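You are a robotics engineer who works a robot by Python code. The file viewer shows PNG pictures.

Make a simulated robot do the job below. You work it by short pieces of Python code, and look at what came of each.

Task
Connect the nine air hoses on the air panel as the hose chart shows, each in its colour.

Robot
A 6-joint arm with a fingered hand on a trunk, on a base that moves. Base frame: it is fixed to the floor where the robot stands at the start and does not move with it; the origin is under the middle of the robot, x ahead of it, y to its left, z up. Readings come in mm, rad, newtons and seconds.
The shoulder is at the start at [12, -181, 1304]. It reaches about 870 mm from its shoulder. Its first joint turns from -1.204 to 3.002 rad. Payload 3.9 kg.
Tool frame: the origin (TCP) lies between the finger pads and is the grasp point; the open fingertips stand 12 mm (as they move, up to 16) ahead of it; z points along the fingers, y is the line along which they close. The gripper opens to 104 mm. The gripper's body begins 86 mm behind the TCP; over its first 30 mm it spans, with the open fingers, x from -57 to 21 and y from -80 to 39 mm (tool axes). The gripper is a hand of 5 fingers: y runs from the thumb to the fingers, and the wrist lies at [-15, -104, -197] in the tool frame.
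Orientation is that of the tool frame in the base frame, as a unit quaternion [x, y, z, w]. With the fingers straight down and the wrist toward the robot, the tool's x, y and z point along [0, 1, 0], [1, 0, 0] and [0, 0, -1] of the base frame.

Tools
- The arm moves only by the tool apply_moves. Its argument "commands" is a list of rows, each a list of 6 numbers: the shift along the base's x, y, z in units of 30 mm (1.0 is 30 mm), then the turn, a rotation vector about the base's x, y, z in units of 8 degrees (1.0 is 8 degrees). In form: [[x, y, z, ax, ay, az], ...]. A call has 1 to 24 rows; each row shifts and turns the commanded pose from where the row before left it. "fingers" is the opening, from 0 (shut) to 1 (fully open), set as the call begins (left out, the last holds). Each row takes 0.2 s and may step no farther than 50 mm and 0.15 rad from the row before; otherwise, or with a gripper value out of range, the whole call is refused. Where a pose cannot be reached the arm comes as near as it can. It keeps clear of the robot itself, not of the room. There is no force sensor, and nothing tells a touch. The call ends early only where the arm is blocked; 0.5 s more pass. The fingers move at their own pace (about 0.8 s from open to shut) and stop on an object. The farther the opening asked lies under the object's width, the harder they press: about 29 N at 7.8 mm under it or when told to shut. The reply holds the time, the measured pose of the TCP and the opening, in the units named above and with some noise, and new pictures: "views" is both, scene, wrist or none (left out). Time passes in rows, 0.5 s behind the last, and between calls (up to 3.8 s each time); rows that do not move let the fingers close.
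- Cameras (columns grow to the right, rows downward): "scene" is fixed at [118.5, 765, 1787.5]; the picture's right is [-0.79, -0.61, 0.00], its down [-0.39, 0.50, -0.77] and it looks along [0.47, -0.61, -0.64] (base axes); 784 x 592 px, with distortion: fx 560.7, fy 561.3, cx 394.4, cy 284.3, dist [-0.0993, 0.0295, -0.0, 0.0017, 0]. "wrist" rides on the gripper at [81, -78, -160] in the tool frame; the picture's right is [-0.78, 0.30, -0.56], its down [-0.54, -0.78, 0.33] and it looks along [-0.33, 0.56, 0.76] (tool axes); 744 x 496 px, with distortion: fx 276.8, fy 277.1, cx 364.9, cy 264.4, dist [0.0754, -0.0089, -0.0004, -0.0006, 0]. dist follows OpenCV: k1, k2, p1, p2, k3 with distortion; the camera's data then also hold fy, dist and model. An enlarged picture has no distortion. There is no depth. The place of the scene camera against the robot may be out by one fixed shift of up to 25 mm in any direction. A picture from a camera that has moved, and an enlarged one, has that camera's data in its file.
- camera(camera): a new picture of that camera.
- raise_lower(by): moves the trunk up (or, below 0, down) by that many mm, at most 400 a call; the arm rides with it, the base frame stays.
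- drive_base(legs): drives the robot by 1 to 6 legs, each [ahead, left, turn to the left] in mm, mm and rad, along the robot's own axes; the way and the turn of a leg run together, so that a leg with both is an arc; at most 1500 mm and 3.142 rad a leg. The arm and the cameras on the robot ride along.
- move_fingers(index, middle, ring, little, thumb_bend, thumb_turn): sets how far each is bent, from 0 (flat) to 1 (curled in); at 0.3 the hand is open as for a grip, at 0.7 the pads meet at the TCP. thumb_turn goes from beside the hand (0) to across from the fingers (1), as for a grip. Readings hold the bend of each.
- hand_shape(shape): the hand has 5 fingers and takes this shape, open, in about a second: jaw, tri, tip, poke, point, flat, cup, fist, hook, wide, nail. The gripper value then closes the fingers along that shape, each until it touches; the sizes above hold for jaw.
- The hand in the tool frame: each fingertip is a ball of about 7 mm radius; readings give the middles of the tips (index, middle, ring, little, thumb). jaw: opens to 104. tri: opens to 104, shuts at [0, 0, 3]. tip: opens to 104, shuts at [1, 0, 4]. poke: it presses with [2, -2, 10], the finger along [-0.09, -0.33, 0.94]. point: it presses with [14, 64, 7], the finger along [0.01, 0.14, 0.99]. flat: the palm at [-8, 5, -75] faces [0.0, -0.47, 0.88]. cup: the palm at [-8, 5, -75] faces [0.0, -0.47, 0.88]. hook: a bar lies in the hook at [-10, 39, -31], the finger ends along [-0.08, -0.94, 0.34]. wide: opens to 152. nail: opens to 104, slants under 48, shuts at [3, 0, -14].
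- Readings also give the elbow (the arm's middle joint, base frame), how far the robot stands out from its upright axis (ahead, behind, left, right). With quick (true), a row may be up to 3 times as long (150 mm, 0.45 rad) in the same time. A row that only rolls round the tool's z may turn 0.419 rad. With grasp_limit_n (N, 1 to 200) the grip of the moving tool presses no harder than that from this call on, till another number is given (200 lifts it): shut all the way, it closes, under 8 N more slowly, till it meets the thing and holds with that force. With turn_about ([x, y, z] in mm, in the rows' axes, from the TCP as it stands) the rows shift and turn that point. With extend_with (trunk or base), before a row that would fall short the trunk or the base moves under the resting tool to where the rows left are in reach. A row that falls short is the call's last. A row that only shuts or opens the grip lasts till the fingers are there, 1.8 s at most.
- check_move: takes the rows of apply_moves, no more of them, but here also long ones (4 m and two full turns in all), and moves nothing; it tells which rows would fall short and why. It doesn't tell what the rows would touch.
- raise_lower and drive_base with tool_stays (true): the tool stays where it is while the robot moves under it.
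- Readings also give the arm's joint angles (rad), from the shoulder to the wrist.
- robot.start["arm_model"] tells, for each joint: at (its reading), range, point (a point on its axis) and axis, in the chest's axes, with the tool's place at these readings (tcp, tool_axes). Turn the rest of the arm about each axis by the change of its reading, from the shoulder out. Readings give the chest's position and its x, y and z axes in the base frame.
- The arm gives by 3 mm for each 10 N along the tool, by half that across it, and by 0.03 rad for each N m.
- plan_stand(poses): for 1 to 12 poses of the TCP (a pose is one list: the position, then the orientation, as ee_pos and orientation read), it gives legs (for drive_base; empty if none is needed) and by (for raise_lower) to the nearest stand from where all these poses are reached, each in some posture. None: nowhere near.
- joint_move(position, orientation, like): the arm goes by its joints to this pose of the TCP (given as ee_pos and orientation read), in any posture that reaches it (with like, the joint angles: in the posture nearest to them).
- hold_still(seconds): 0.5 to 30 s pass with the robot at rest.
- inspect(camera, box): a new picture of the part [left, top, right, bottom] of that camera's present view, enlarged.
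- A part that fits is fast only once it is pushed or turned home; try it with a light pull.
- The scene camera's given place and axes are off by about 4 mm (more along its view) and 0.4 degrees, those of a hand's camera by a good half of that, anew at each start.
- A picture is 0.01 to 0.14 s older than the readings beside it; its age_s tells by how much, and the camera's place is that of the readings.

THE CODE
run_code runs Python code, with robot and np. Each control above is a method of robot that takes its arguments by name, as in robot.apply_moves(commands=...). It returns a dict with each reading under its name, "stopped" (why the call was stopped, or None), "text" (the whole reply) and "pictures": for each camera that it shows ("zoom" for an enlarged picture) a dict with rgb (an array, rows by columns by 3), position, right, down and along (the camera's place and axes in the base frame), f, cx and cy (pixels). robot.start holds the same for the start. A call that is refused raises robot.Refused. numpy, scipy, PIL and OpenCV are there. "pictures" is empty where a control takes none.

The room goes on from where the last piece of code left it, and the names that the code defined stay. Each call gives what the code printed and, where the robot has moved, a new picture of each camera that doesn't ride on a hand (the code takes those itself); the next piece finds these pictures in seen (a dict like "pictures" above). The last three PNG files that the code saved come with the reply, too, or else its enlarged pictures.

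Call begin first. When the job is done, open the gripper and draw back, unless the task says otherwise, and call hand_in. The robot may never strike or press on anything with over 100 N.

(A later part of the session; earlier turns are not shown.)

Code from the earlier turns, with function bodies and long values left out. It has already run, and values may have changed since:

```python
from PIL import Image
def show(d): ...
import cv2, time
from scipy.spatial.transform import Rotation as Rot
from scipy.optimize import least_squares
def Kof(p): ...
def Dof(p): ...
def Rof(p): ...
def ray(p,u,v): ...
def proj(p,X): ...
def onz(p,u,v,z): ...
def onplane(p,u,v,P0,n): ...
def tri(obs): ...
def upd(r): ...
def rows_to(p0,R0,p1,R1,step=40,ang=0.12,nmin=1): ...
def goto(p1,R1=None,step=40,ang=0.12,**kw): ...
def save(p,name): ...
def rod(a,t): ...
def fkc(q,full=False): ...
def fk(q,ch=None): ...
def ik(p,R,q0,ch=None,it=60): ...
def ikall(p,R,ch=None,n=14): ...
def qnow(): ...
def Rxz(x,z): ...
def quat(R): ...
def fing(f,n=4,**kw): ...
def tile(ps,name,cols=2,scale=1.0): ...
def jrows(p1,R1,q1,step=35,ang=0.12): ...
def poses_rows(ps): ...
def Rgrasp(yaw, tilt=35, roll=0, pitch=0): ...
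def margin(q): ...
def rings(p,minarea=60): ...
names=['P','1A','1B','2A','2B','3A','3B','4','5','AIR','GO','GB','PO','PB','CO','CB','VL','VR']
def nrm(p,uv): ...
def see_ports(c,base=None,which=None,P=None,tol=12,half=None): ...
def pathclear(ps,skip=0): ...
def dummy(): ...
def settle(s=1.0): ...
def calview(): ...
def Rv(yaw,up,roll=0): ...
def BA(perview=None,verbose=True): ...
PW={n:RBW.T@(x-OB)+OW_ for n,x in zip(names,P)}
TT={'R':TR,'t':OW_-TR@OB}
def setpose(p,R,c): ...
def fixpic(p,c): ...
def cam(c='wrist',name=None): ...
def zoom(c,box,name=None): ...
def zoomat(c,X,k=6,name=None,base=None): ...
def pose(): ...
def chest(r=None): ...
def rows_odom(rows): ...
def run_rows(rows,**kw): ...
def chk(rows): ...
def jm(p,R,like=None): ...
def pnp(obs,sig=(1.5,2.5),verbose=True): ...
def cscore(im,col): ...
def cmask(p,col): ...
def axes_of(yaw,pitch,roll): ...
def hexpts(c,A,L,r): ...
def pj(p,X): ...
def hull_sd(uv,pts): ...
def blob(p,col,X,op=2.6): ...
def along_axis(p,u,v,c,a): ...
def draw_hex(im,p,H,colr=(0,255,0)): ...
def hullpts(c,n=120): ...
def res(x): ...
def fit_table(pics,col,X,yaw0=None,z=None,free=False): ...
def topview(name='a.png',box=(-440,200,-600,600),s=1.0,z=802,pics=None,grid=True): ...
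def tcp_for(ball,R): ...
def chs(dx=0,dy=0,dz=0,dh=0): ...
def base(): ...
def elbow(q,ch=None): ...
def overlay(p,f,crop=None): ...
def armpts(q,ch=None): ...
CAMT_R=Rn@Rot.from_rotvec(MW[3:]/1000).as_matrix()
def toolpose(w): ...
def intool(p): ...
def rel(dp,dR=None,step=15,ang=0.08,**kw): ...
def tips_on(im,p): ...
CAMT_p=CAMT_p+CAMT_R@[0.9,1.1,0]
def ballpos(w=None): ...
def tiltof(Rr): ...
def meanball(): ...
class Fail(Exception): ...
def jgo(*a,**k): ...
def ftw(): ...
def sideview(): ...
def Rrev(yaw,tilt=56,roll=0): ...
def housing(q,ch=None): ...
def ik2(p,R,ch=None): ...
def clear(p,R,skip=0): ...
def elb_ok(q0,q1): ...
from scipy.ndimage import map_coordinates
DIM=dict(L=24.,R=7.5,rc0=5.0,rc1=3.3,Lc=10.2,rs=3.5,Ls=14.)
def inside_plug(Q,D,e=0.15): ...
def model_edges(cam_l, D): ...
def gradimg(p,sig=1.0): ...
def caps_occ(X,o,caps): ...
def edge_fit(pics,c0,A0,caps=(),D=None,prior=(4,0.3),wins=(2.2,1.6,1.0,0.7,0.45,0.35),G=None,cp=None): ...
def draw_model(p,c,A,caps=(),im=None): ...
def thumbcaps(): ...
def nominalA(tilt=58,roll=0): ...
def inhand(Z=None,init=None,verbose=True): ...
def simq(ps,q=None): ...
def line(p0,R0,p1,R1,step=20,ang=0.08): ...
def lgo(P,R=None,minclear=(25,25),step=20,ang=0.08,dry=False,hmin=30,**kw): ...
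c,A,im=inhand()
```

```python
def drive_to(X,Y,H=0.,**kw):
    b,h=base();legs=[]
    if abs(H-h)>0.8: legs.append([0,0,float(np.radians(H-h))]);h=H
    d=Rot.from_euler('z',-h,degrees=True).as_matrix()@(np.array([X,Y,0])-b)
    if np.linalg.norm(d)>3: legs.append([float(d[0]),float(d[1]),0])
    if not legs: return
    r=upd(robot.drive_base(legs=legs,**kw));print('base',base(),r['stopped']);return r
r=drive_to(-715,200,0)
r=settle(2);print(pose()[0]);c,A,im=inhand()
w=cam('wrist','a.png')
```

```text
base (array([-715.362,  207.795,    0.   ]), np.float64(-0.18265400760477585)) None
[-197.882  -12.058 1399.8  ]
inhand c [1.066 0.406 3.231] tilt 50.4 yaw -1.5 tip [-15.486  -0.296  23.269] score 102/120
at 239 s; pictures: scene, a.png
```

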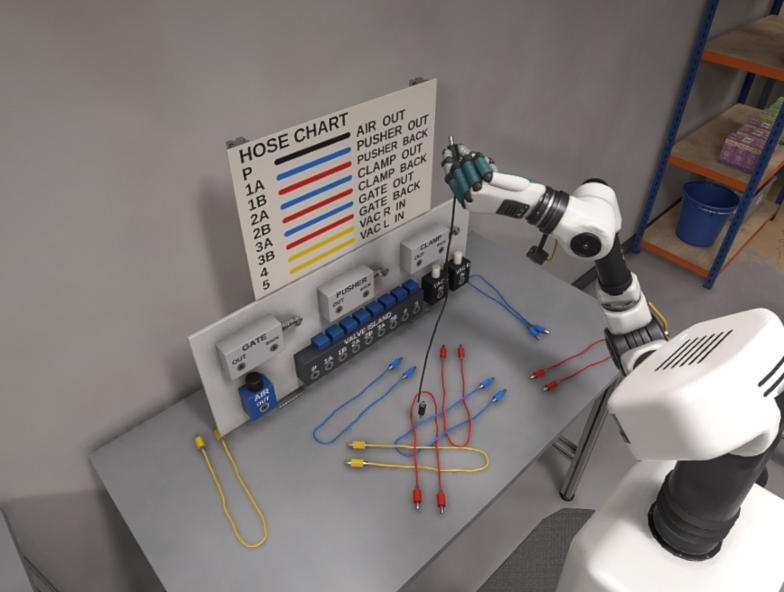

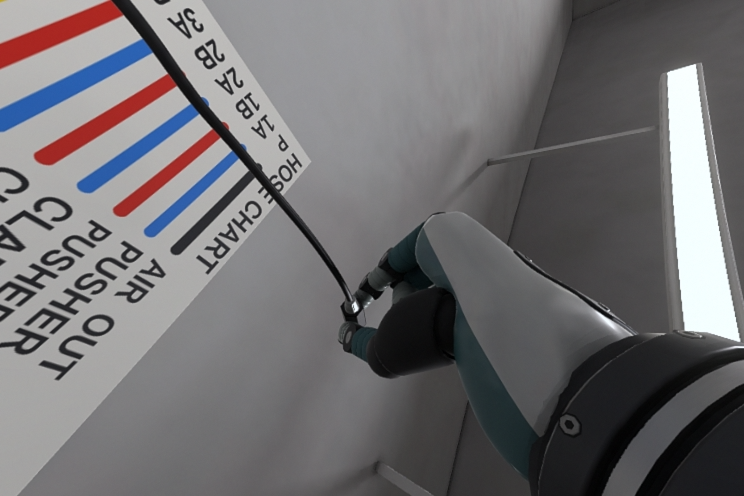

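```python
r=drive_to(-715,440,0)
r=lgo([-130,300,1390],Rrev(0,115),step=25);r=settle(1);print(pose()[0],qnow());c,A,im=inhand()
p,Rr=pose();Z=zoomat('scene',p,6);im2=Z['rgb'].copy();u=pj(Z,p+Rr@(c+26*A[:,0]))[0];cv2.circle(im2,(int(u[0]),int(u[1])),4,(255,0,0),-1)
Image.fromarray(im2).save('a.png');print(Z['f']/((p-Z['position'])@Z['along']))
```

```text
base (array([-712.867,  441.166,    0.   ]), np.float64(-0.6983160232225156)) None
[-130.109  306.486 1391.2  ] [ 1.038  0.33   0.     1.799 -2.005  0.894  1.045]
inhand c [0.675 0.547 3.353] tilt 49.0 yaw -0.3 tip [-16.388   0.409  22.97 ] score 97/119
4.609047395056531
at 253 s; pictures: scene, a.png
```

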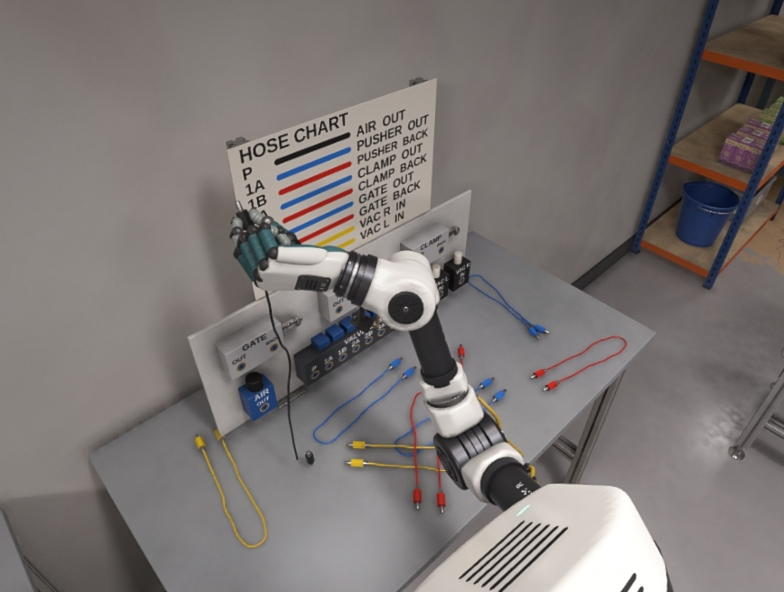

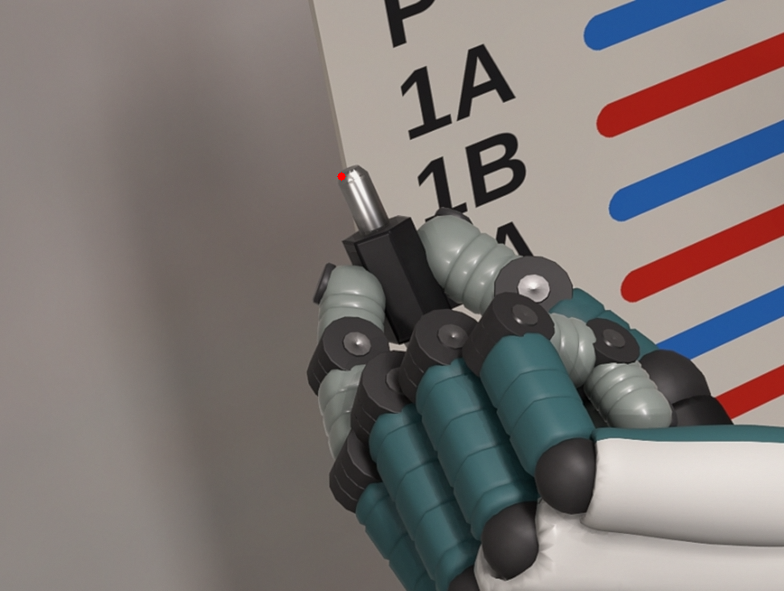

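```python
r=settle(2);Z0=zoom('scene',[230,400,360,498])
r=lgo([-130,300,1362],Rrev(0,118),step=10);Z1=zoom('scene',[230,400,360,498])
r=lgo([-215,300,1290],Rrev(0,110),step=12);Z2=zoom('scene',[230,400,360,498]);print(qnow())
tile([Z0,Z1,Z2],'a.png',3,0.6)
```

```text
[ 0.665  0.632  0.     2.196 -2.004  0.724  1.356]
at 265 s; pictures: scene, a.png
```

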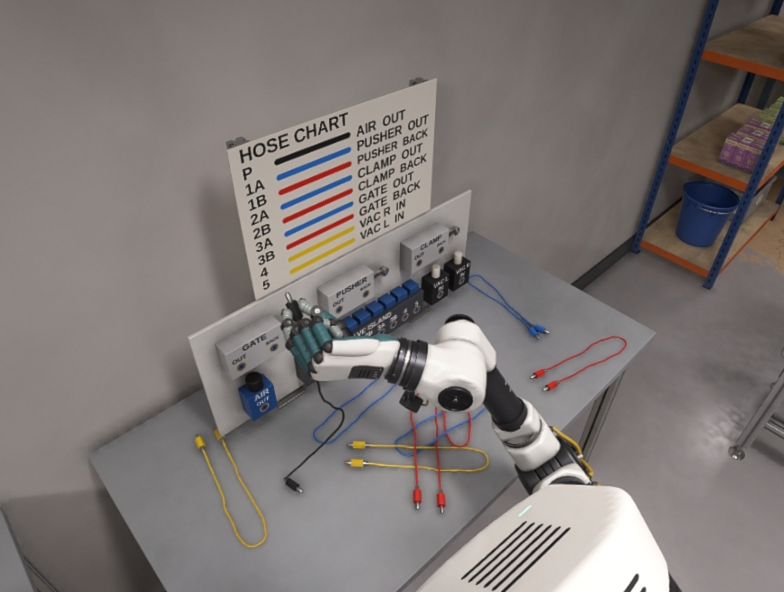

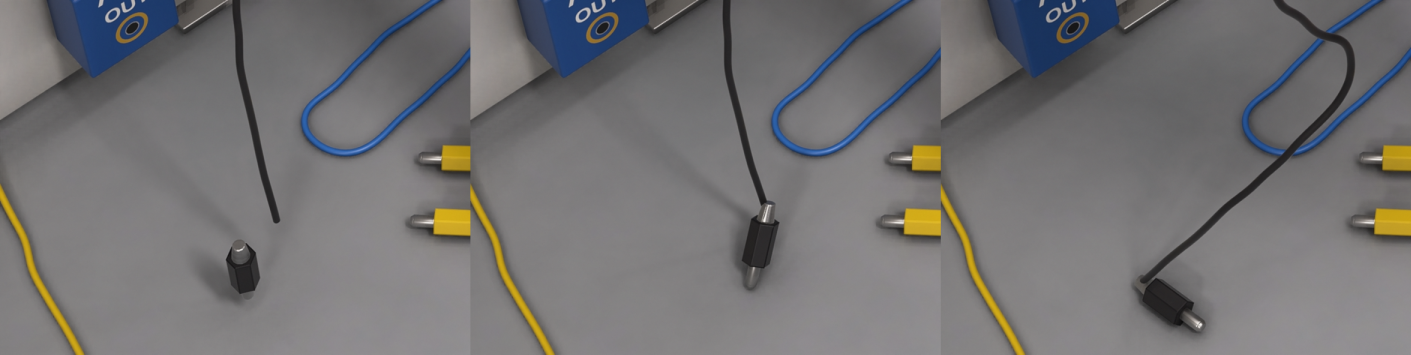

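```python
r=lgo([-215,290,1150],Rrev(0,85),step=20)
r=lgo([-180,281,980],Rrev(0,55),step=20);print(qnow())
r=lgo([-110,281,890],Rrev(0,50),step=20);print(qnow());r=settle(1)
c,A,im=inhand();w=cam();tile([im,w],'a.png');Z=zoom('scene',[230,400,400,528],'b.png')
```

```text
[ 0.408  0.501  0.     1.901 -2.032  1.225  1.492]
[ 0.487  0.328  0.     1.491 -2.082  1.176  1.197]
inhand c [0.715 0.74  2.859] tilt 47.0 yaw 0.5 tip [-17.012   0.964  21.877] score 100/126
at 273 s; pictures: scene, a.png, b.png
```

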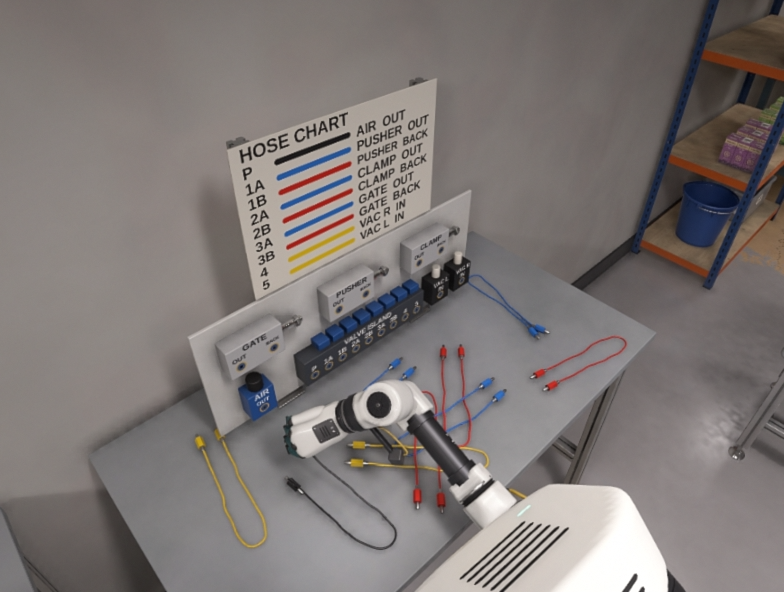

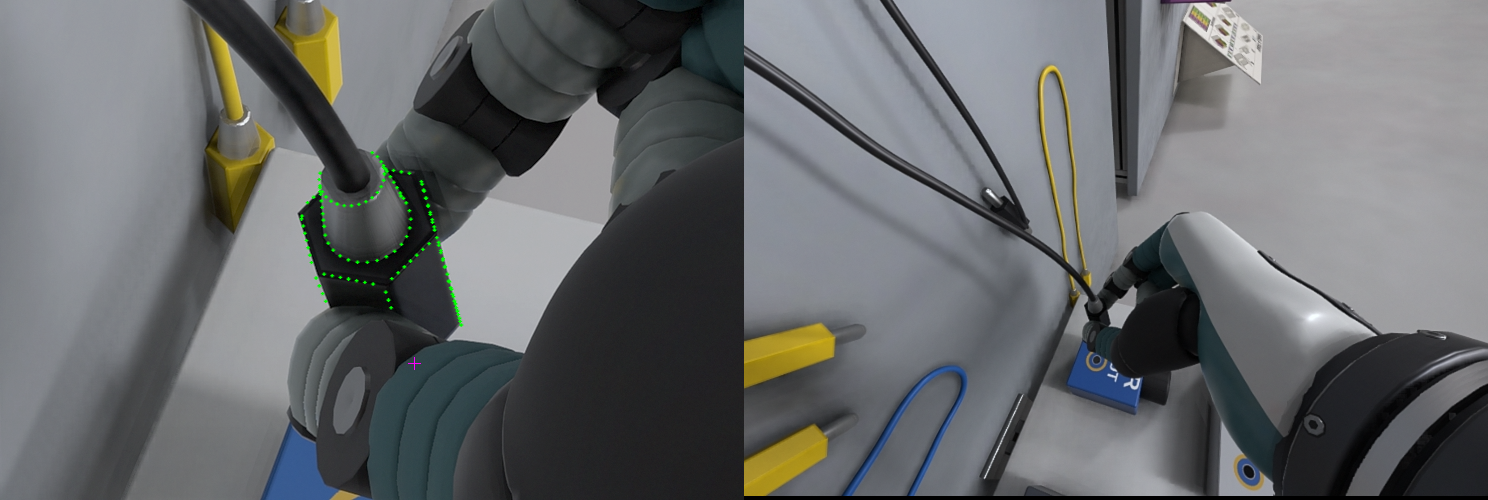

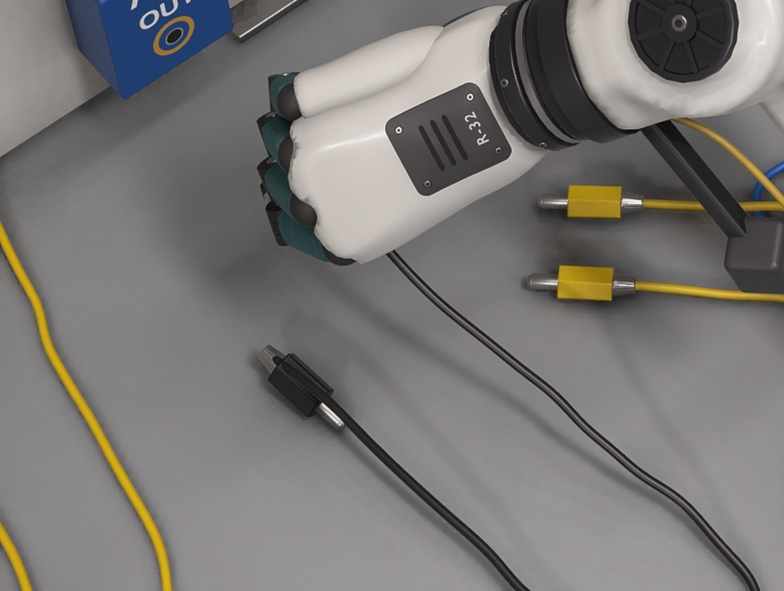

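```python
def relocal(w=None,sig=(8,15),tol=16,update=True,which=None):
    w=w or cam();ob=see_ports('wrist',w,tol=tol,which=which)
    if len(ob)<2: print('too few ports',list(ob));return None
    R0_,c0=Rof(w),np.array(w['position'])
    def res(x):
        R=Rot.from_rotvec(x[3:]/1000).as_matrix()@R0_;c=c0+x[:3];out=[]
        for n,o in ob.items():
            X=R.T@(PW[n]-c);out+=list((X[:2]/X[2]-o['xy'])*277/0.06)
        return np.r_[out,x[:3]/[sig[0],sig[0],1.5],x[3:]/[2.5,2.5,sig[1]]]
    s=least_squares(res,np.zeros(6));x=s.x;print('relocal',list(ob),x,'cost %.1f'%s.cost)
    if update and s.cost<15+len(ob):
        Rz=Rot.from_euler('z',x[5]/1000).as_matrix();TT['R']=Rz@TT['R'];TT['t']=Rz@(TT['t']-c0)+c0+[x[0],x[1],0]
    return Rot.from_rotvec(x[3:]/1000).as_matrix()@R0_,c0+x[:3]
r=lgo([-120,220,900],Rrev(-15,55),step=20);r=settle(1)
w=cam('wrist','a.png');relocal(w);print(base())
```

```text
relocal ['1A', 'P'] [ 2.055 -1.114  0.471 -0.788 -0.413  3.485] cost 0.2
(array([-711.618,  438.863,    0.   ]), np.float64(-0.49864575562544755))
at 275 s; pictures: scene, a.png
```

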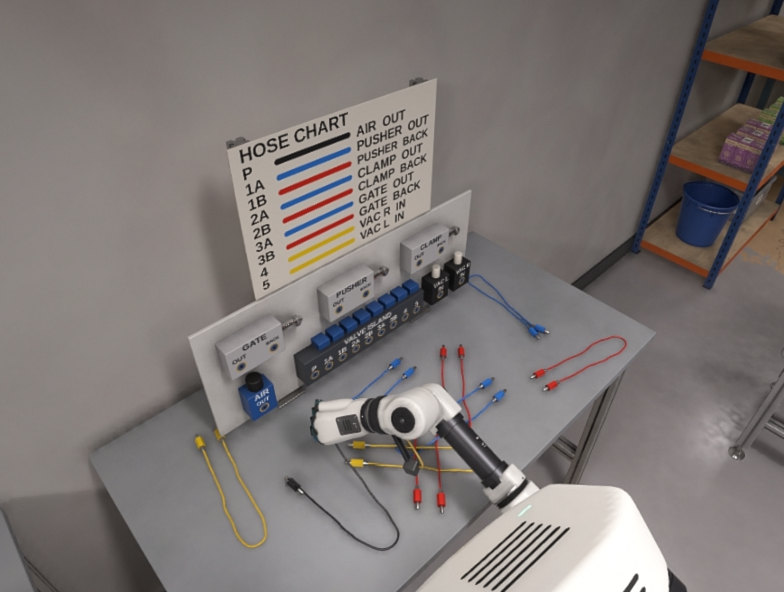

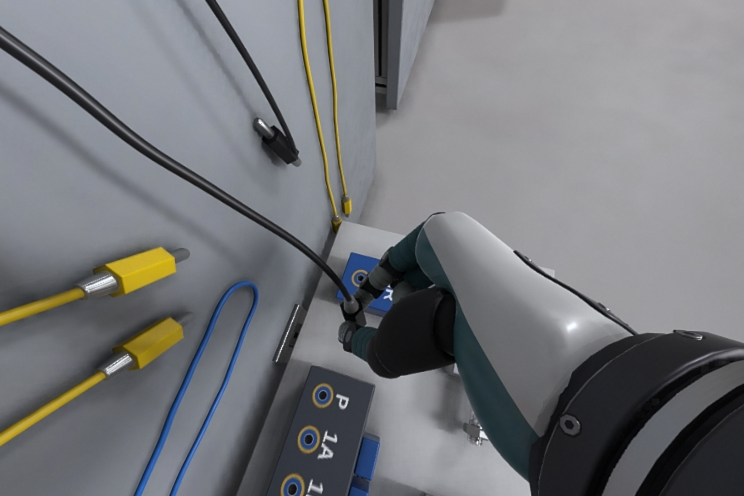

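```python
def ring_edges(Z):
    f=cv2.GaussianBlur(Z['rgb'].astype(np.float32),(0,0),0.8);s=f.sum(2)/3+10;yb=((f[...,0]+f[...,1])/2-f[...,2])/s
    ye=((yb>0.35)&(f[...,1]>0.55*f[...,0])).astype(np.uint8);bl=(yb<-0.35).astype(np.uint8)
    k=np.ones((9,9),np.uint8);near=(cv2.dilate(ye,k)&cv2.dilate(bl,k))>0
    v=(f[...,0]+f[...,1])/2-f[...,2];pts=[]
    for ax in (0,1):
        a,b=(v[:-1],v[1:]) if ax==0 else (v[:,:-1],v[:,1:]);m=(a*b<0)&(near[:-1] if ax==0 else near[:,:-1])
        i,j=np.nonzero(m);t=a[i,j]/(a[i,j]-b[i,j]);pts.append(np.c_[j+(t if ax else 0),i+(0 if ax else t)])
    return np.vstack(pts)
def to_plane(Z,uv,X=0.):
    d=np.c_[(uv-[Z['cx'],Z['cy']])/Z['f'],np.ones(len(uv))]@Rof(Z).T;o=np.array(Z['position']);return o+d*((X-o[0])/d[:,:1])
RBLUE=8.5
def ring_fit(Z,n,pts=None,tol=7,rad=None):
    pts=ring_edges(Z) if pts is None else pts
    if len(pts)<30: return None
    Q=to_plane(Z,pts)[:,1:]-PW[n][1:];Q=Q[np.linalg.norm(Q,axis=1)<RBLUE+tol+1]
    if len(Q)<30: return None
    Qs=Q[::max(1,len(Q)//250)];g=np.arange(-tol,tol+.1,0.35);C=np.stack(np.meshgrid(g,g),-1).reshape(-1,2)
    sc=(np.abs(np.linalg.norm(Qs[None]-C[:,None],axis=2)-RBLUE)<0.35).sum(1);c=C[sc.argmax()];r=RBLUE
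    for th in (0.6,0.4,0.3):
        I=Q[np.abs(np.linalg.norm(Q-c,axis=1)-r)<th]
        if len(I)<25: return None
        cov=len(set((np.arctan2(*(I-c).T)/np.pi*18).astype(int).tolist()))/35
        free=cov>0.7
        x=least_squares(lambda x:np.linalg.norm(I-x[:2],axis=1)-(x[2] if free else RBLUE),np.r_[c,r]).x;c=x[:2];r=x[2] if free else RBLUE
    if cov<0.3 or abs(r-RBLUE)>0.7: return None
    X=PW[n]+np.r_[0,c];cc=(X-Z['position'])@Rof(Z)
    return dict(xy=cc[:2]/cc[2],pos=np.array(Z['position'],float),R=Rof(Z),cov=cov,r=r,off=c)
for n in ('P','1A','AIR'):
    Z=zoomat('wrist',PW[n],6);o=ring_fit(Z,n);print(n,o and (o['off'],o['r'],o['cov']))
dummy()
```

```text
P (array([-0.249, -0.443]), 8.5, 0.5142857142857142)
1A (array([ 0.634, -0.7  ]), 8.5, 0.5142857142857142)
AIR (array([ 0.041, -0.105]), 8.5, 0.45714285714285713)
at 275 s; pictures: none, as the robot has not moved
```

```python
for n in ('P','1A'):
    Z=zoomat('wrist',PW[n],6);pts=ring_edges(Z);Q=to_plane(Z,pts)[:,1:]-PW[n][1:];Q=Q[np.linalg.norm(Q,axis=1)<13]
    s=least_squares(lambda x:np.linalg.norm(Q-x[:2],axis=1)-x[2],[0,0,8],loss='cauchy',f_scale=0.3);print(n,len(Q),s.x,np.std(s.fun))
im=Z['rgb'].copy();im[pts[:,1].astype(int),pts[:,0].astype(int)]=(255,0,0);Image.fromarray(im).save('a.png')
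```

```text
P 404 [ 0.228 -0.611  8.111] 0.02761994847315866
1A 440 [ 0.081 -0.689  8.091] 0.040907115316356
at 275 s; pictures: a.png
```

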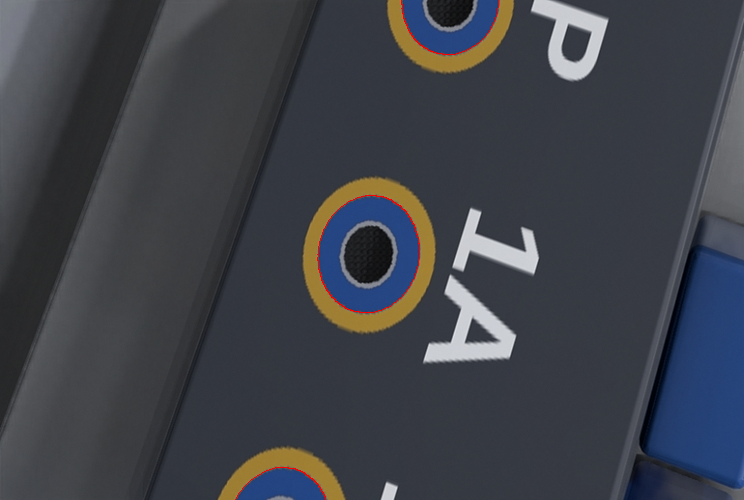

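```python
RBLUE=8.1
USED=set()
def see_ports(c,base=None,which=None,P=None,tol=7,half=None):
    base=base or cam(c);H,W=base['rgb'].shape[:2];res={};todo=[]
    for n in (which or names):
        cc=(PW[n]-base['position'])@Rof(base)
        if n in USED or cc[2]<50 or np.hypot(*cc[:2])/cc[2]>1.5 or np.linalg.norm(cc)>560: continue
        u=proj(base,PW[n])
        if 3<u[0]<W-3 and 3<u[1]<H-3 and not (c=='wrist' and u[0]>440 and u[1]>225+(u[0]-440)*0.55): todo.append((n,u))
    hw,hh=W/12,H/12
    while todo:
        u0=todo[0][1];grp=list(todo)
        while True:
            us=np.array([t[1] for t in grp])
            if np.ptp(us[:,0])<2*hw-26 and np.ptp(us[:,1])<2*hh-26: break
            grp.pop(int(np.argmax(np.linalg.norm(us-u0,axis=1))))
        m=np.clip((us.min(0)+us.max(0))/2,[hw,hh],[W-hw,H-hh]);Z=zoom(c,[m[0]-hw,m[1]-hh,m[0]+hw,m[1]+hh]);pts=ring_edges(Z)
        for n,_ in grp:
            o=ring_fit(Z,n,pts,tol)
            if o: res[n]=o
        todo=[t for t in todo if t[0] not in [g[0] for g in grp]]
    return res
def campnp(w=None,sig=(1.5,2.5),verbose=True,tol=6):
    w=w or cam();ob=see_ports('wrist',w,tol=tol);R0_,c0=Rof(w),np.array(w['position'])
    if not ob: return R0_,c0,{}
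    def res(x):
        R=Rot.from_rotvec(x[3:]/1000).as_matrix()@R0_;c=c0+x[:3];out=[]
        for n,o in ob.items():
            X=R.T@(PW[n]-c);out+=list((X[:2]/X[2]-o['xy'])*277/(0.06 if o['cov']>0.7 else 0.2))
            if o['cov']>0.9: out.append((o['r']*c[0]/c0[0]-RBLUE)/0.04)
        return np.r_[out,x[:3]/sig[0],x[3:]/sig[1]]
    s=least_squares(res,np.zeros(6),loss='soft_l1',f_scale=2)
    if verbose: print('  pnp',{n:round(o['cov'],1) for n,o in ob.items()},s.x.round(1),'cost %.1f'%s.cost)
    return Rot.from_rotvec(s.x[3:]/1000).as_matrix()@R0_,c0+s.x[:3],ob
def plugworld(init=None,pnp_=True):
    w=cam();c,A,im=inhand(init=init);IH['c'],IH['A']=c,A
    Rw,cw,ob=campnp(w) if pnp_ else (Rof(w),w['position'],{})
    p,Rr=toolpose(setpose(w,Rw,cw));tip=p+Rr@(c+26*A[:,0]);a=Rr@A[:,0]
    return dict(tip=tip,a=a,p=p,R=Rr,im=im,w=w,n=len(ob))
IH={}
def R_for(a_t,roll=0,aw=(1,0,0)):
    y=np.array([0,1.,0]);y-=a_t*(y@a_t);y/=np.linalg.norm(y);At=np.stack([a_t,y,np.cross(a_t,y)],1)
    aw=np.array(aw,float);aw/=np.linalg.norm(aw);yw=np.cross([0,0,1.],aw);yw/=np.linalg.norm(yw)
    return np.stack([aw,yw,np.cross(aw,yw)],1)@rod(np.array([1.,0,0]),np.radians(roll))@At.T
c,A,im=inhand();R=R_for(A[:,0],0);print(R)
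r=lgo(PW['AIR']+[-25,0,20]-R@(c+26*A[:,0]),R,minclear=(25,15),step=15);r=settle(1)
s=plugworld((c,A));print(s['tip']-PW['AIR'],s['a']);tile([s['im'],s['w']],'a.png')
```

```text
inhand c [0.688 0.745 3.498] tilt 47.7 yaw -0.4 tip [-16.809   0.579  22.73 ] score 100/119
[[-0.673 -0.006  0.74 ]
 [-0.004  1.     0.005]
 [-0.74   0.    -0.673]]
inhand c [0.679 0.945 3.959] tilt 47.7 yaw 0.0 tip [-16.811   0.967  23.197] score 101/118
  pnp {'AIR': 0.5} [ 0.4 -0.9  0.3 -0.1 -0.3 -0.6] cost 0.3
[-22.758   1.384  17.982] [ 1.     0.001 -0.004]
at 278 s; pictures: scene, a.png
```

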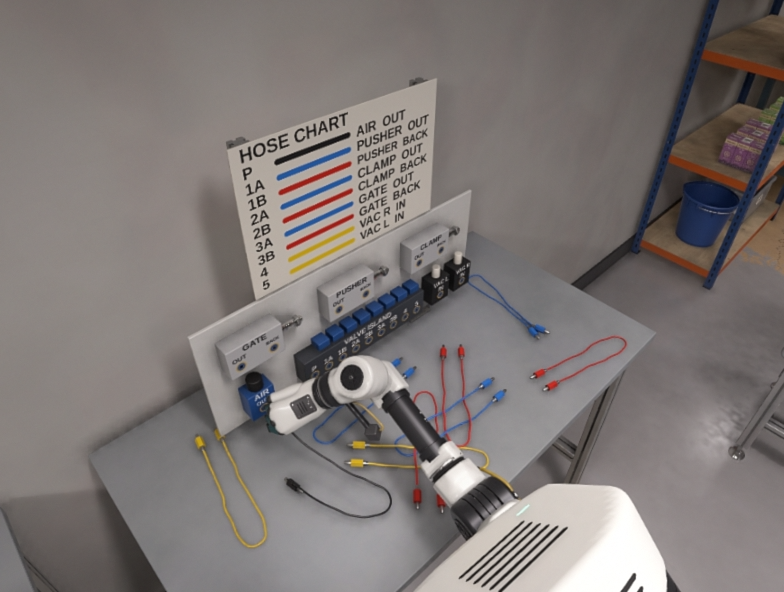

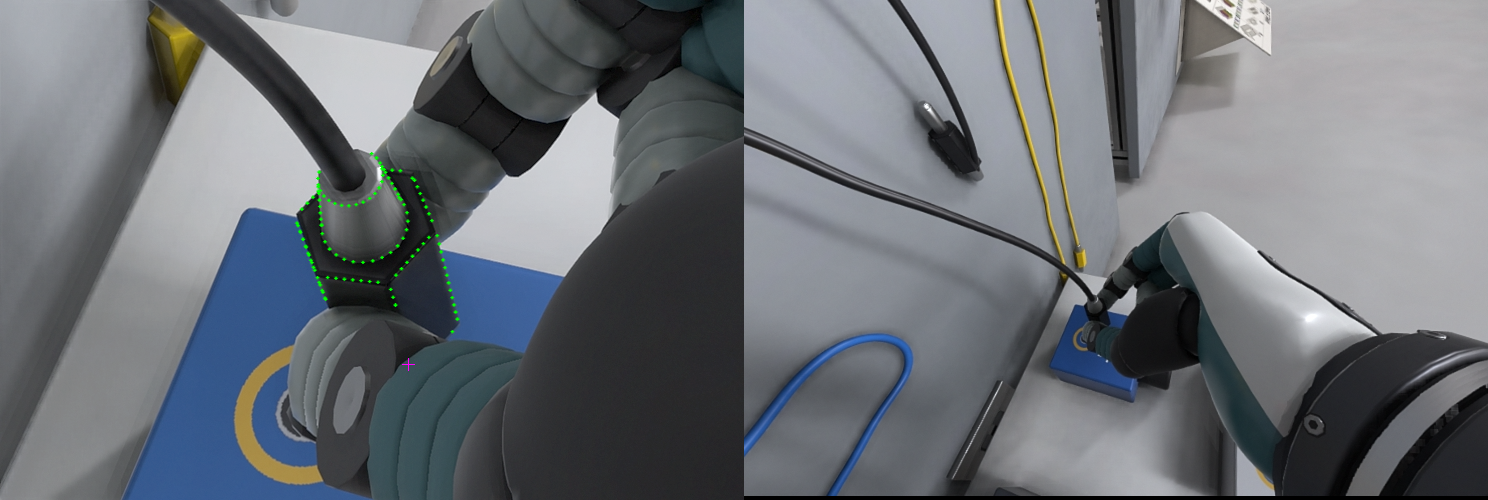

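```python
def rectify(Z,ctr,half=45,s=6):
    ys,zs=np.meshgrid(np.arange(half,-half,-1/s),np.arange(half,-half,-1/s));X=np.stack([0*ys,ys+ctr[1],zs+ctr[2]],-1).reshape(-1,3)
    u=pj(Z,X).reshape(*ys.shape,2).astype(np.float32);return cv2.remap(Z['rgb'],u[...,0],u[...,1],cv2.INTER_LINEAR)
def camof(s): return s['R']@CAMT_R,s['p']+s['R']@CAMT_p
def airedges(Z):
    im=rectify(Z,PW['AIR']);m=cscore(im,'b')>1
    left=np.median([np.argmax(m[r]) for r in range(340,400)]);bot=np.median([539-np.argmax(m[::-1,c_]) for c_ in range(150,250)])
    return 45-left/6,45-bot/6,im
Z=setpose(zoom('wrist',[270,280,410,373]),*camof(s));e0=airedges(Z);print(e0[:2])
d=PW['AIR']+[-6,0,0]-s['tip'];r=rel(d,step=8);r=settle(1)
s2=plugworld((IH['c'],IH['A']));print(s2['tip']-PW['AIR'],s2['a'])
Z=setpose(zoom('wrist',[270,280,410,373]),*camof(s2));e1=airedges(Z);print(e1[:2])
tile([e0[2],e1[2],s2['im']],'a.png',3,0.7)
```

```text
(np.float64(29.0), np.float64(-21.0))
inhand c [0.768 0.898 3.787] tilt 48.2 yaw 1.1 tip [-16.573   1.403  23.153] score 101/120
[-6.598 -1.213  0.297] [ 1.     0.02  -0.012]
(np.float64(8.416666666666664), np.float64(-20.66666666666667))
at 281 s; pictures: scene, a.png
```

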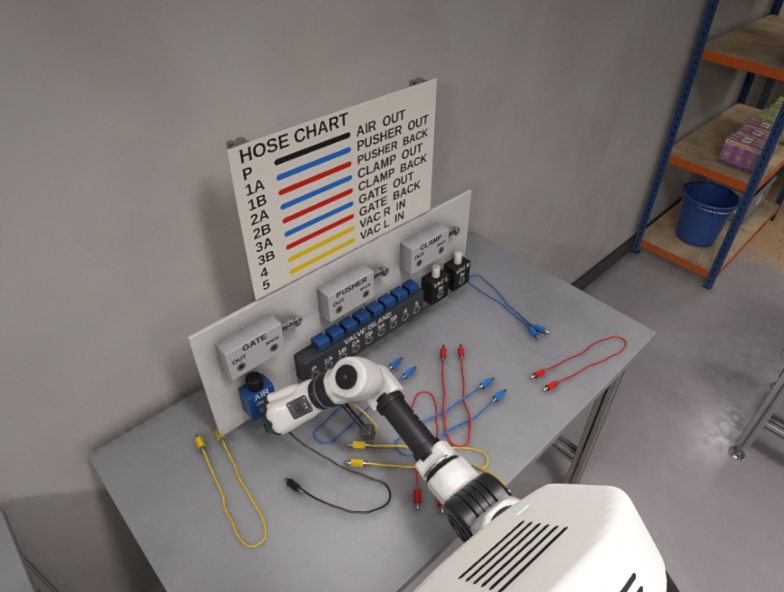

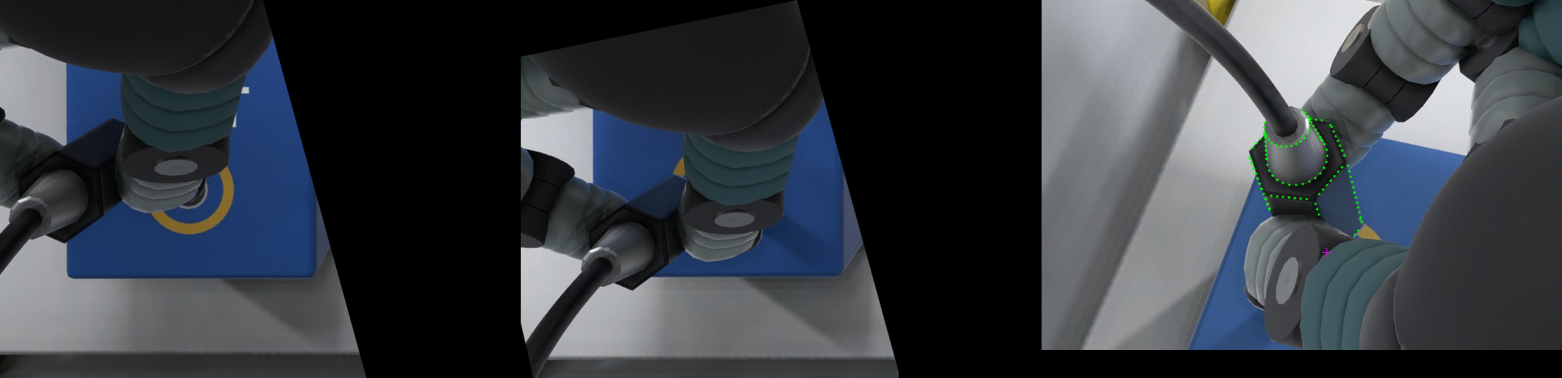

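```python
ims=[];tot=0
for d in (8,4,4,3,2):
    r=rel([d,0,0],step=2.5);tot+=d;s3=plugworld((IH['c'],IH['A']),False);print('cmd',tot-6.6,'tip',s3['tip']-PW['AIR'],'ee',pose()[0],r['width'],ftw().ravel());ims.append(s3['im'][50:450,200:560])
tile(ims,'a.png',5,0.85)
```

```text
inhand c [0.836 0.828 3.578] tilt 48.0 yaw 1.3 tip [-16.545   1.429  22.905] score 97/120
cmd 1.4000000000000004 tip [ 1.114  0.14  -0.94 ] ee [-27.486 279.362 877.5  ] 12.6 [  0.7  13.8   3.4  -0.2 -11.5   2.2]
inhand c [1.38  0.424 2.623] tilt 49.0 yaw 1.4 tip [-15.66    1.05   22.251] score 103/121
cmd 5.4 tip [ 3.975  0.292 -0.11 ] ee [-24.659 278.814 879.7  ] 12.6 [  0.5  12.2   2.9  -0.2 -11.5   2.2]
inhand c [1.513 0.19  2.443] tilt 48.3 yaw 0.7 tip [-15.775   0.508  21.86 ] score 101/121
cmd 9.4 tip [ 7.164 -0.279  0.456] ee [-19.76  279.216 878.3  ] 10.9 [  0.5  12.2   2.9  -0.2 -11.5   2.2]
inhand c [1.708 0.422 2.359] tilt 47.4 yaw 0.7 tip [-15.878   0.737  21.506] score 91/112
cmd 12.4 tip [8.717 1.037 0.215] ee [-19.034 280.349 879.3  ] 10.9 [  0.5  12.2   2.9   0.5 -10.8   3.1]
inhand c [1.988 0.452 2.192] tilt 47.3 yaw 0.9 tip [-15.654   0.843  21.287] score 90/116
cmd 14.4 tip [9.258 0.446 0.832] ee [-17.818 280.347 878.   ] 11.0 [  0.5  12.2   2.9   0.5 -10.8   3.1]
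at 285 s; pictures: scene, a.png
```

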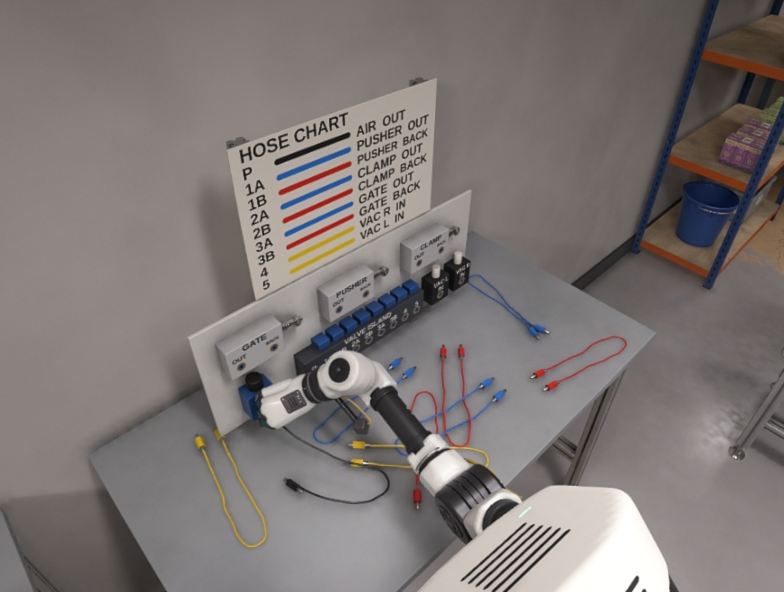

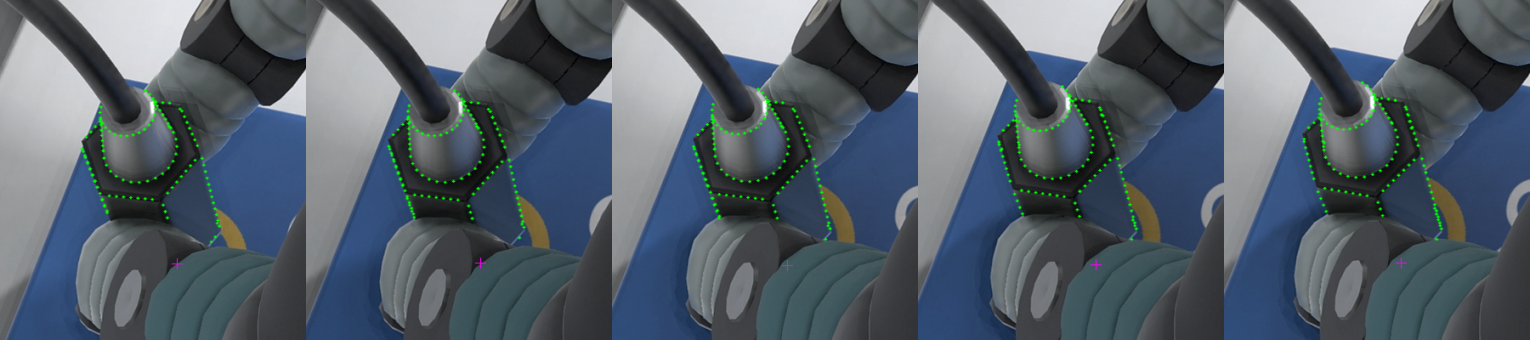

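```python
ims=[]
for d in (2,2,2,2):
    r=rel([d,0,0],step=2.5);tot+=d;s3=plugworld((IH['c'],IH['A']),False);print('cmd',tot-6.6,'tip',s3['tip']-PW['AIR'],'ee',pose()[0],r['width'],ftw().ravel());ims.append(s3['im'][50:450,200:560])
    if IH['c'][0]>4.5: break
tile(ims,'a.png',5,0.85)
```

```text
inhand c [2.72  0.263 1.106] tilt 47.2 yaw 1.2 tip [-14.943   0.809  20.178] score 90/117
cmd 16.4 tip [ 8.642  0.867 -0.012] ee [-17.454 281.217 878.4  ] 11.3 [  0.5  12.2   2.9   2.  -10.6   3. ]
inhand c [2.423 0.266 1.314] tilt 46.4 yaw 0.4 tip [-15.523   0.463  20.127] score 87/122
cmd 18.4 tip [11.835  0.186 -0.28 ] ee [-14.515 279.371 878.9  ] 11.4 [  0.5  12.2   2.9   0.4 -11.1   3.2]
inhand c [2.956 0.492 0.727] tilt 47.2 yaw 2.1 tip [-14.688   1.456  19.799] score 90/123
cmd 20.4 tip [12.658  1.737  0.495] ee [-12.176 281.783 878.3  ] 11.4 [  0.5  12.2   2.9   0.4 -11.1   3.2]
inhand c [3.063 0.59  0.677] tilt 47.1 yaw 1.9 tip [-14.62    1.463  19.717] score 91/122
cmd 22.4 tip [12.759  1.704  0.515] ee [-11.962 281.717 878.3  ] 11.4 [ 0.5 12.2  2.9  0.9 -9.9  2.9]
at 287 s; pictures: scene, a.png
```

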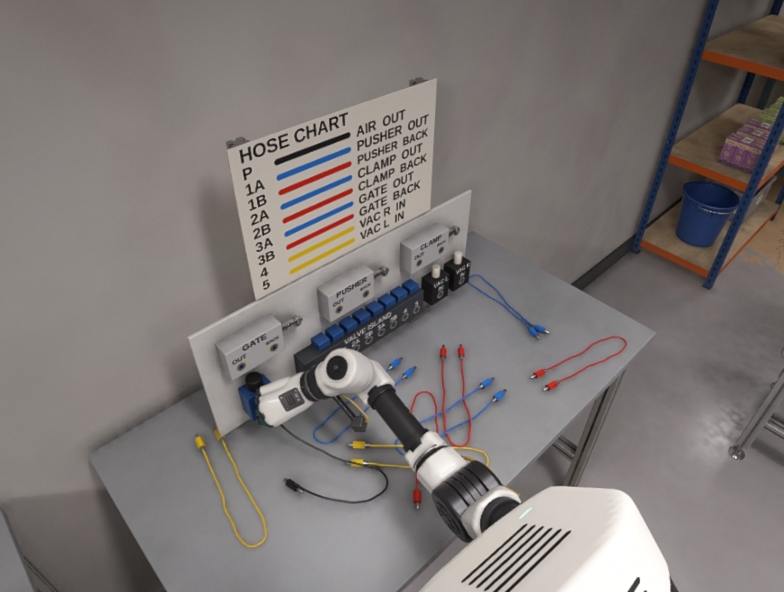

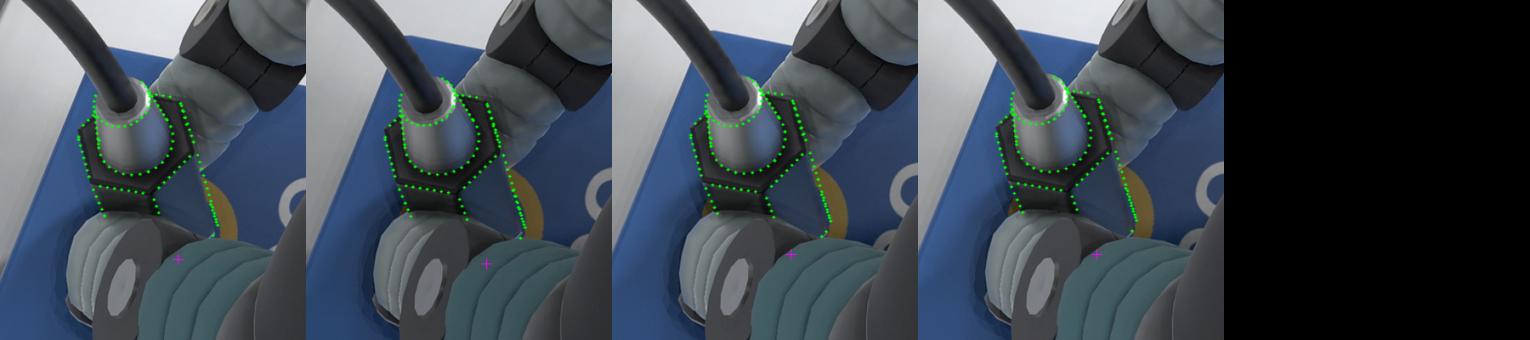

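```python
r=rel([-5.5,0,0],step=2.5);s3=plugworld((IH['c'],IH['A']),False);print('tip',s3['tip']-PW['AIR'],'ee',pose()[0])
r=fing(0.24,3)
r=rel([-12,0,10],step=5);r=rel([-45,-30,50],step=15);r=settle(0.5)
Z=zoomat('scene',PW['AIR']+[-12,0,0],12);w=cam();Zw=zoomat('wrist',PW['AIR']+[-12,0,0],6,None,w);tile([Z,Zw],'a.png')
```

```text
inhand c [1.69  0.474 2.28 ] tilt 47.0 yaw -0.3 tip [-16.055   0.327  21.282] score 93/121
tip [13.595 -0.8   -0.541] ee [-12.539 280.912 877.7  ]
at 293 s; pictures: scene, a.png
```

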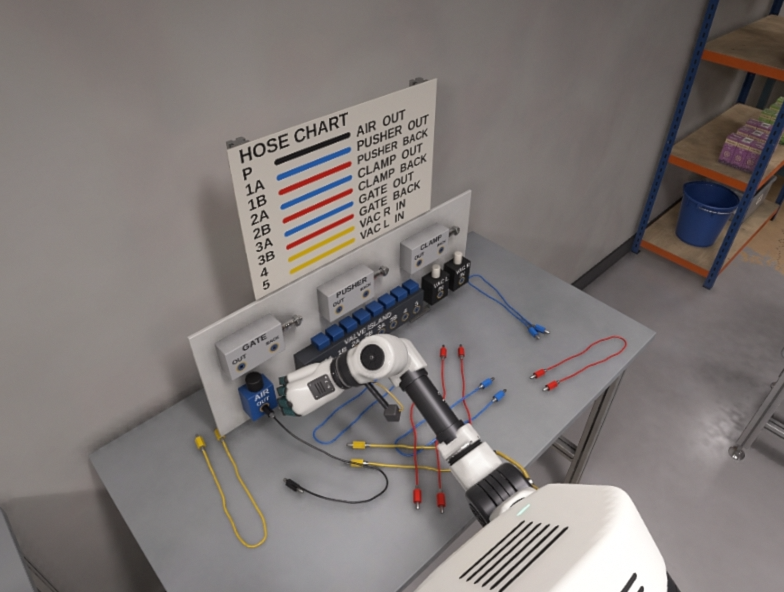

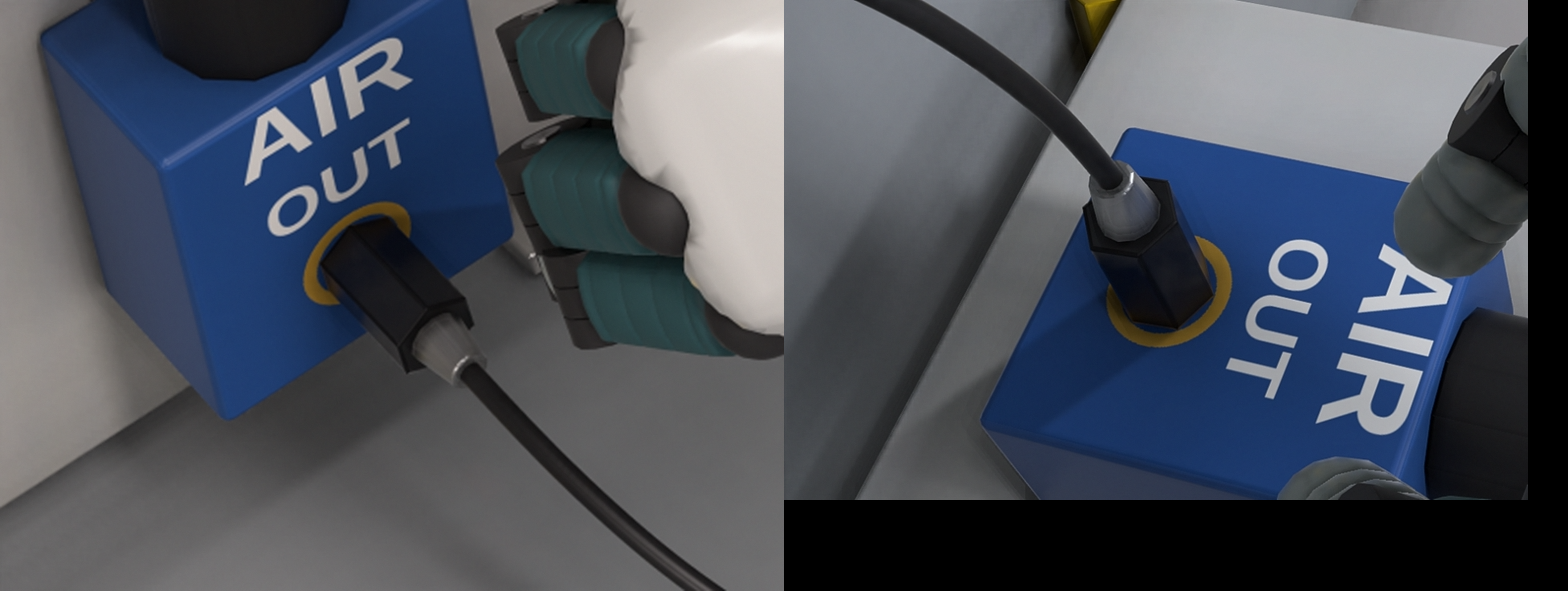

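```python
def seat(n,Z=None,caps=()):
    Z=Z or zoomat('scene',PW[n]+[-14,0,0],10);G=[gradimg(Z,1.4)];gx,gy=G[0];o=np.array(Z['position']);best=[]
    for ro in range(0,60,5):
        A=rod(np.array([1.,0,0]),np.radians(ro));c=PW[n]+[-12,0,0];P,T=model_edges(A.T@(o-c),DIM);k=P[:,0]<12.01;P,T=P[k],T[k]
        for gap in np.arange(-1,14,0.25):
            X=c-[gap,0,0]+P@A.T;u=pj(Z,X);t=pj(Z,X+0.1*T@A.T)-u;t/=np.linalg.norm(t,axis=1)[:,None]+1e-9;co=[u[:,1],u[:,0]];g=0;gt=0
            for ch in range(3):
                a=map_coordinates(gx[...,ch],co,order=1);b=map_coordinates(gy[...,ch],co,order=1);g=g+(-a*t[:,1]+b*t[:,0])**2;gt=gt+(a*t[:,0]+b*t[:,1])**2
            best.append((np.minimum(np.maximum(np.sqrt(g/3)-np.sqrt(gt/3),0),6).mean(),gap,ro))
    sc,gap,ro=max(best);print('seat',n,'gap %.2f roll %d score %.2f'%(gap,ro,sc))
    return gap,draw_model(Z,PW[n]+[-12-gap,0,0],rod(np.array([1.,0,0]),np.radians(ro)))[170:420,270:520]
g,im=seat('AIR');Image.fromarray(cv2.resize(im,None,fx=2,fy=2)).save('a.png')
```

```text
seat AIR gap 0.50 roll 25 score 3.35
at 293 s; pictures: a.png
```

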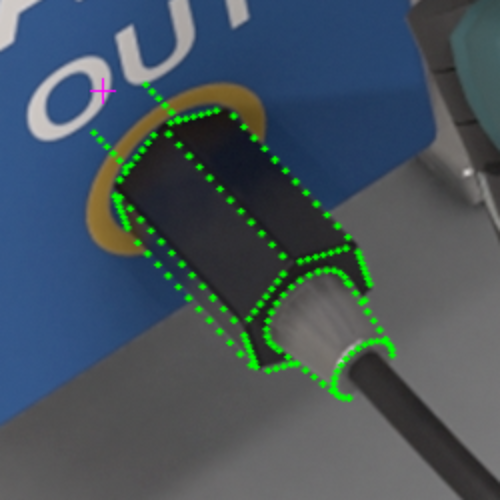

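```python
R=Rrev(0,55);G=PW['AIR']+[-15,0,0]
p,Rr=toolpose(cam());r=rel(G+[-12,0,14]-meanball(),R@Rr.T);r=settle(0.5)
r=rel(G-meanball(),step=6);r=fing(0,3,grasp_limit_n=22)
s=plugworld(None,False);print('tip',s['tip']-PW['AIR'],'ee',pose()[0])
for d in (6,-6,-4,4):
    r=rel([d,0,0],step=2);s=plugworld((IH['c'],IH['A']),False);print(d,'tip',s['tip']-PW['AIR'],'ee',pose()[0])
    if d==-4: im0=s['im']
r=fing(0.24,3);r=rel([-12,0,10],step=5);r=rel([-45,-30,50],step=15);r=settle(0.5)
g,im=seat('AIR');tile([im0[100:400,200:560],im],'a.png')
```

```text
inhand c [-0.53   0.477  5.008] tilt 54.3 yaw -1.1 tip [-15.712  -0.002  26.11 ] score 92/113
tip [14.078 -0.177  0.018] ee [-16.289 280.295 877.7  ]
inhand c [0.272 0.535 4.185] tilt 54.0 yaw -1.6 tip [-15.     -0.195  25.214] score 95/117
6 tip [14.139 -0.773  0.692] ee [-15.959 280.754 878.4  ]
inhand c [-0.607  0.499  5.289] tilt 54.4 yaw -1.6 tip [-15.721  -0.219  26.433] score 93/112
-6 tip [14.503 -1.365  0.867] ee [-18.277 280.676 878.2  ]
inhand c [-1.33   0.387  5.667] tilt 55.4 yaw -1.6 tip [-16.072  -0.346  27.072] score 95/112
-4 tip [13.37  -1.027  0.719] ee [-19.249 279.807 877.9  ]
inhand c [-0.951  0.556  5.216] tilt 55.2 yaw -1.3 tip [-15.803  -0.045  26.548] score 95/112
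4 tip [13.154 -0.662  0.335] ee [-18.691 279.493 877.8  ]
seat AIR gap 1.25 roll 25 score 3.28
at 307 s; pictures: scene, a.png
```

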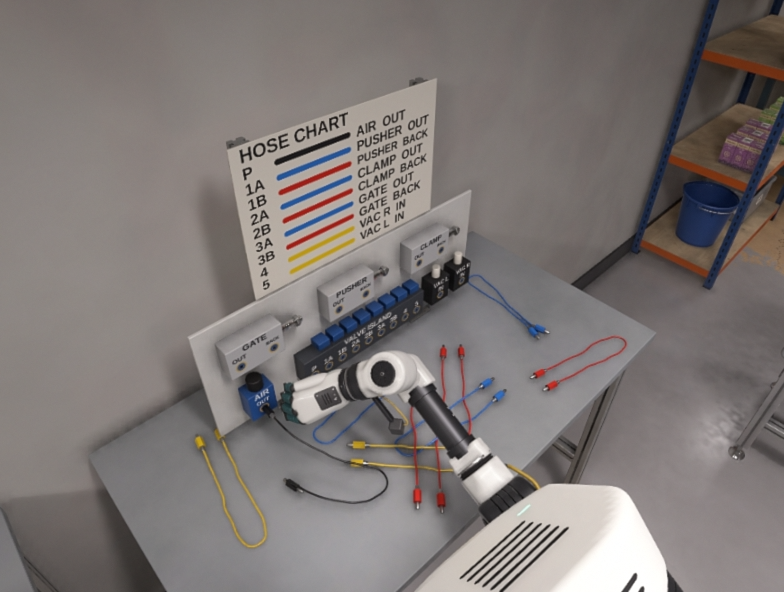

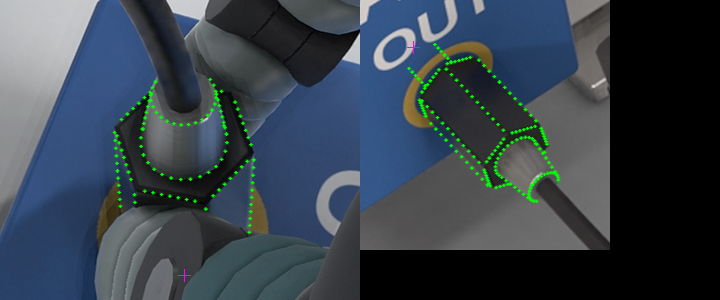

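```python
r=rel(G+[-12,0,14]-meanball());r=settle(0.5)
r=rel(G+[-1,0,0]-meanball(),step=6);r=fing(0,3,grasp_limit_n=27)
s=plugworld(None,False);print('tip',s['tip']-PW['AIR'],'ee',pose()[0])
for d in (6,3,3,-10):
    r=rel([d,0,0],step=2);s=plugworld((IH['c'],IH['A']),False);print(d,'tip',s['tip']-PW['AIR'],'ee',pose()[0])
r=fing(0.24,3);r=rel([-12,0,10],step=5);r=rel([-45,-30,50],step=15);r=settle(0.5)
g,im=seat('AIR');tile([im],'a.png')
```

```text
inhand c [-1.529 -1.167  4.287] tilt 55.3 yaw -0.5 tip [-16.345  -1.396  25.652] score 96/112
tip [13.147  0.431 -0.526] ee [-17.601 282.105 876.6  ]
inhand c [ 2.507 -3.342 -2.664] tilt 54.9 yaw 6.0 tip [-12.37   -0.634  18.487] score 48/120
6 tip [6.965 1.547 1.395] ee [-15.265 282.693 878.7  ]
inhand c [ 0.736 -1.23   3.856] tilt 53.8 yaw -3.5 tip [-14.578  -2.804  24.808] score 93/113
3 tip [14.361 -0.907 -0.13 ] ee [-14.838 282.561 878.8  ]
inhand c [ 1.328 -1.586  2.783] tilt 53.6 yaw -3.2 tip [-14.061  -3.055  23.688] score 95/115
3 tip [14.464 -0.663  0.691] ee [-13.522 283.183 878.1  ]
inhand c [-0.444 -1.429  4.211] tilt 54.7 yaw -2.2 tip [-15.464  -2.408  25.411] score 91/111
-10 tip [14.24  -0.282 -0.484] ee [-17.023 283.518 877.8  ]
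seat AIR gap 1.00 roll 20 score 1.88
at 321 s; pictures: scene, a.png
```

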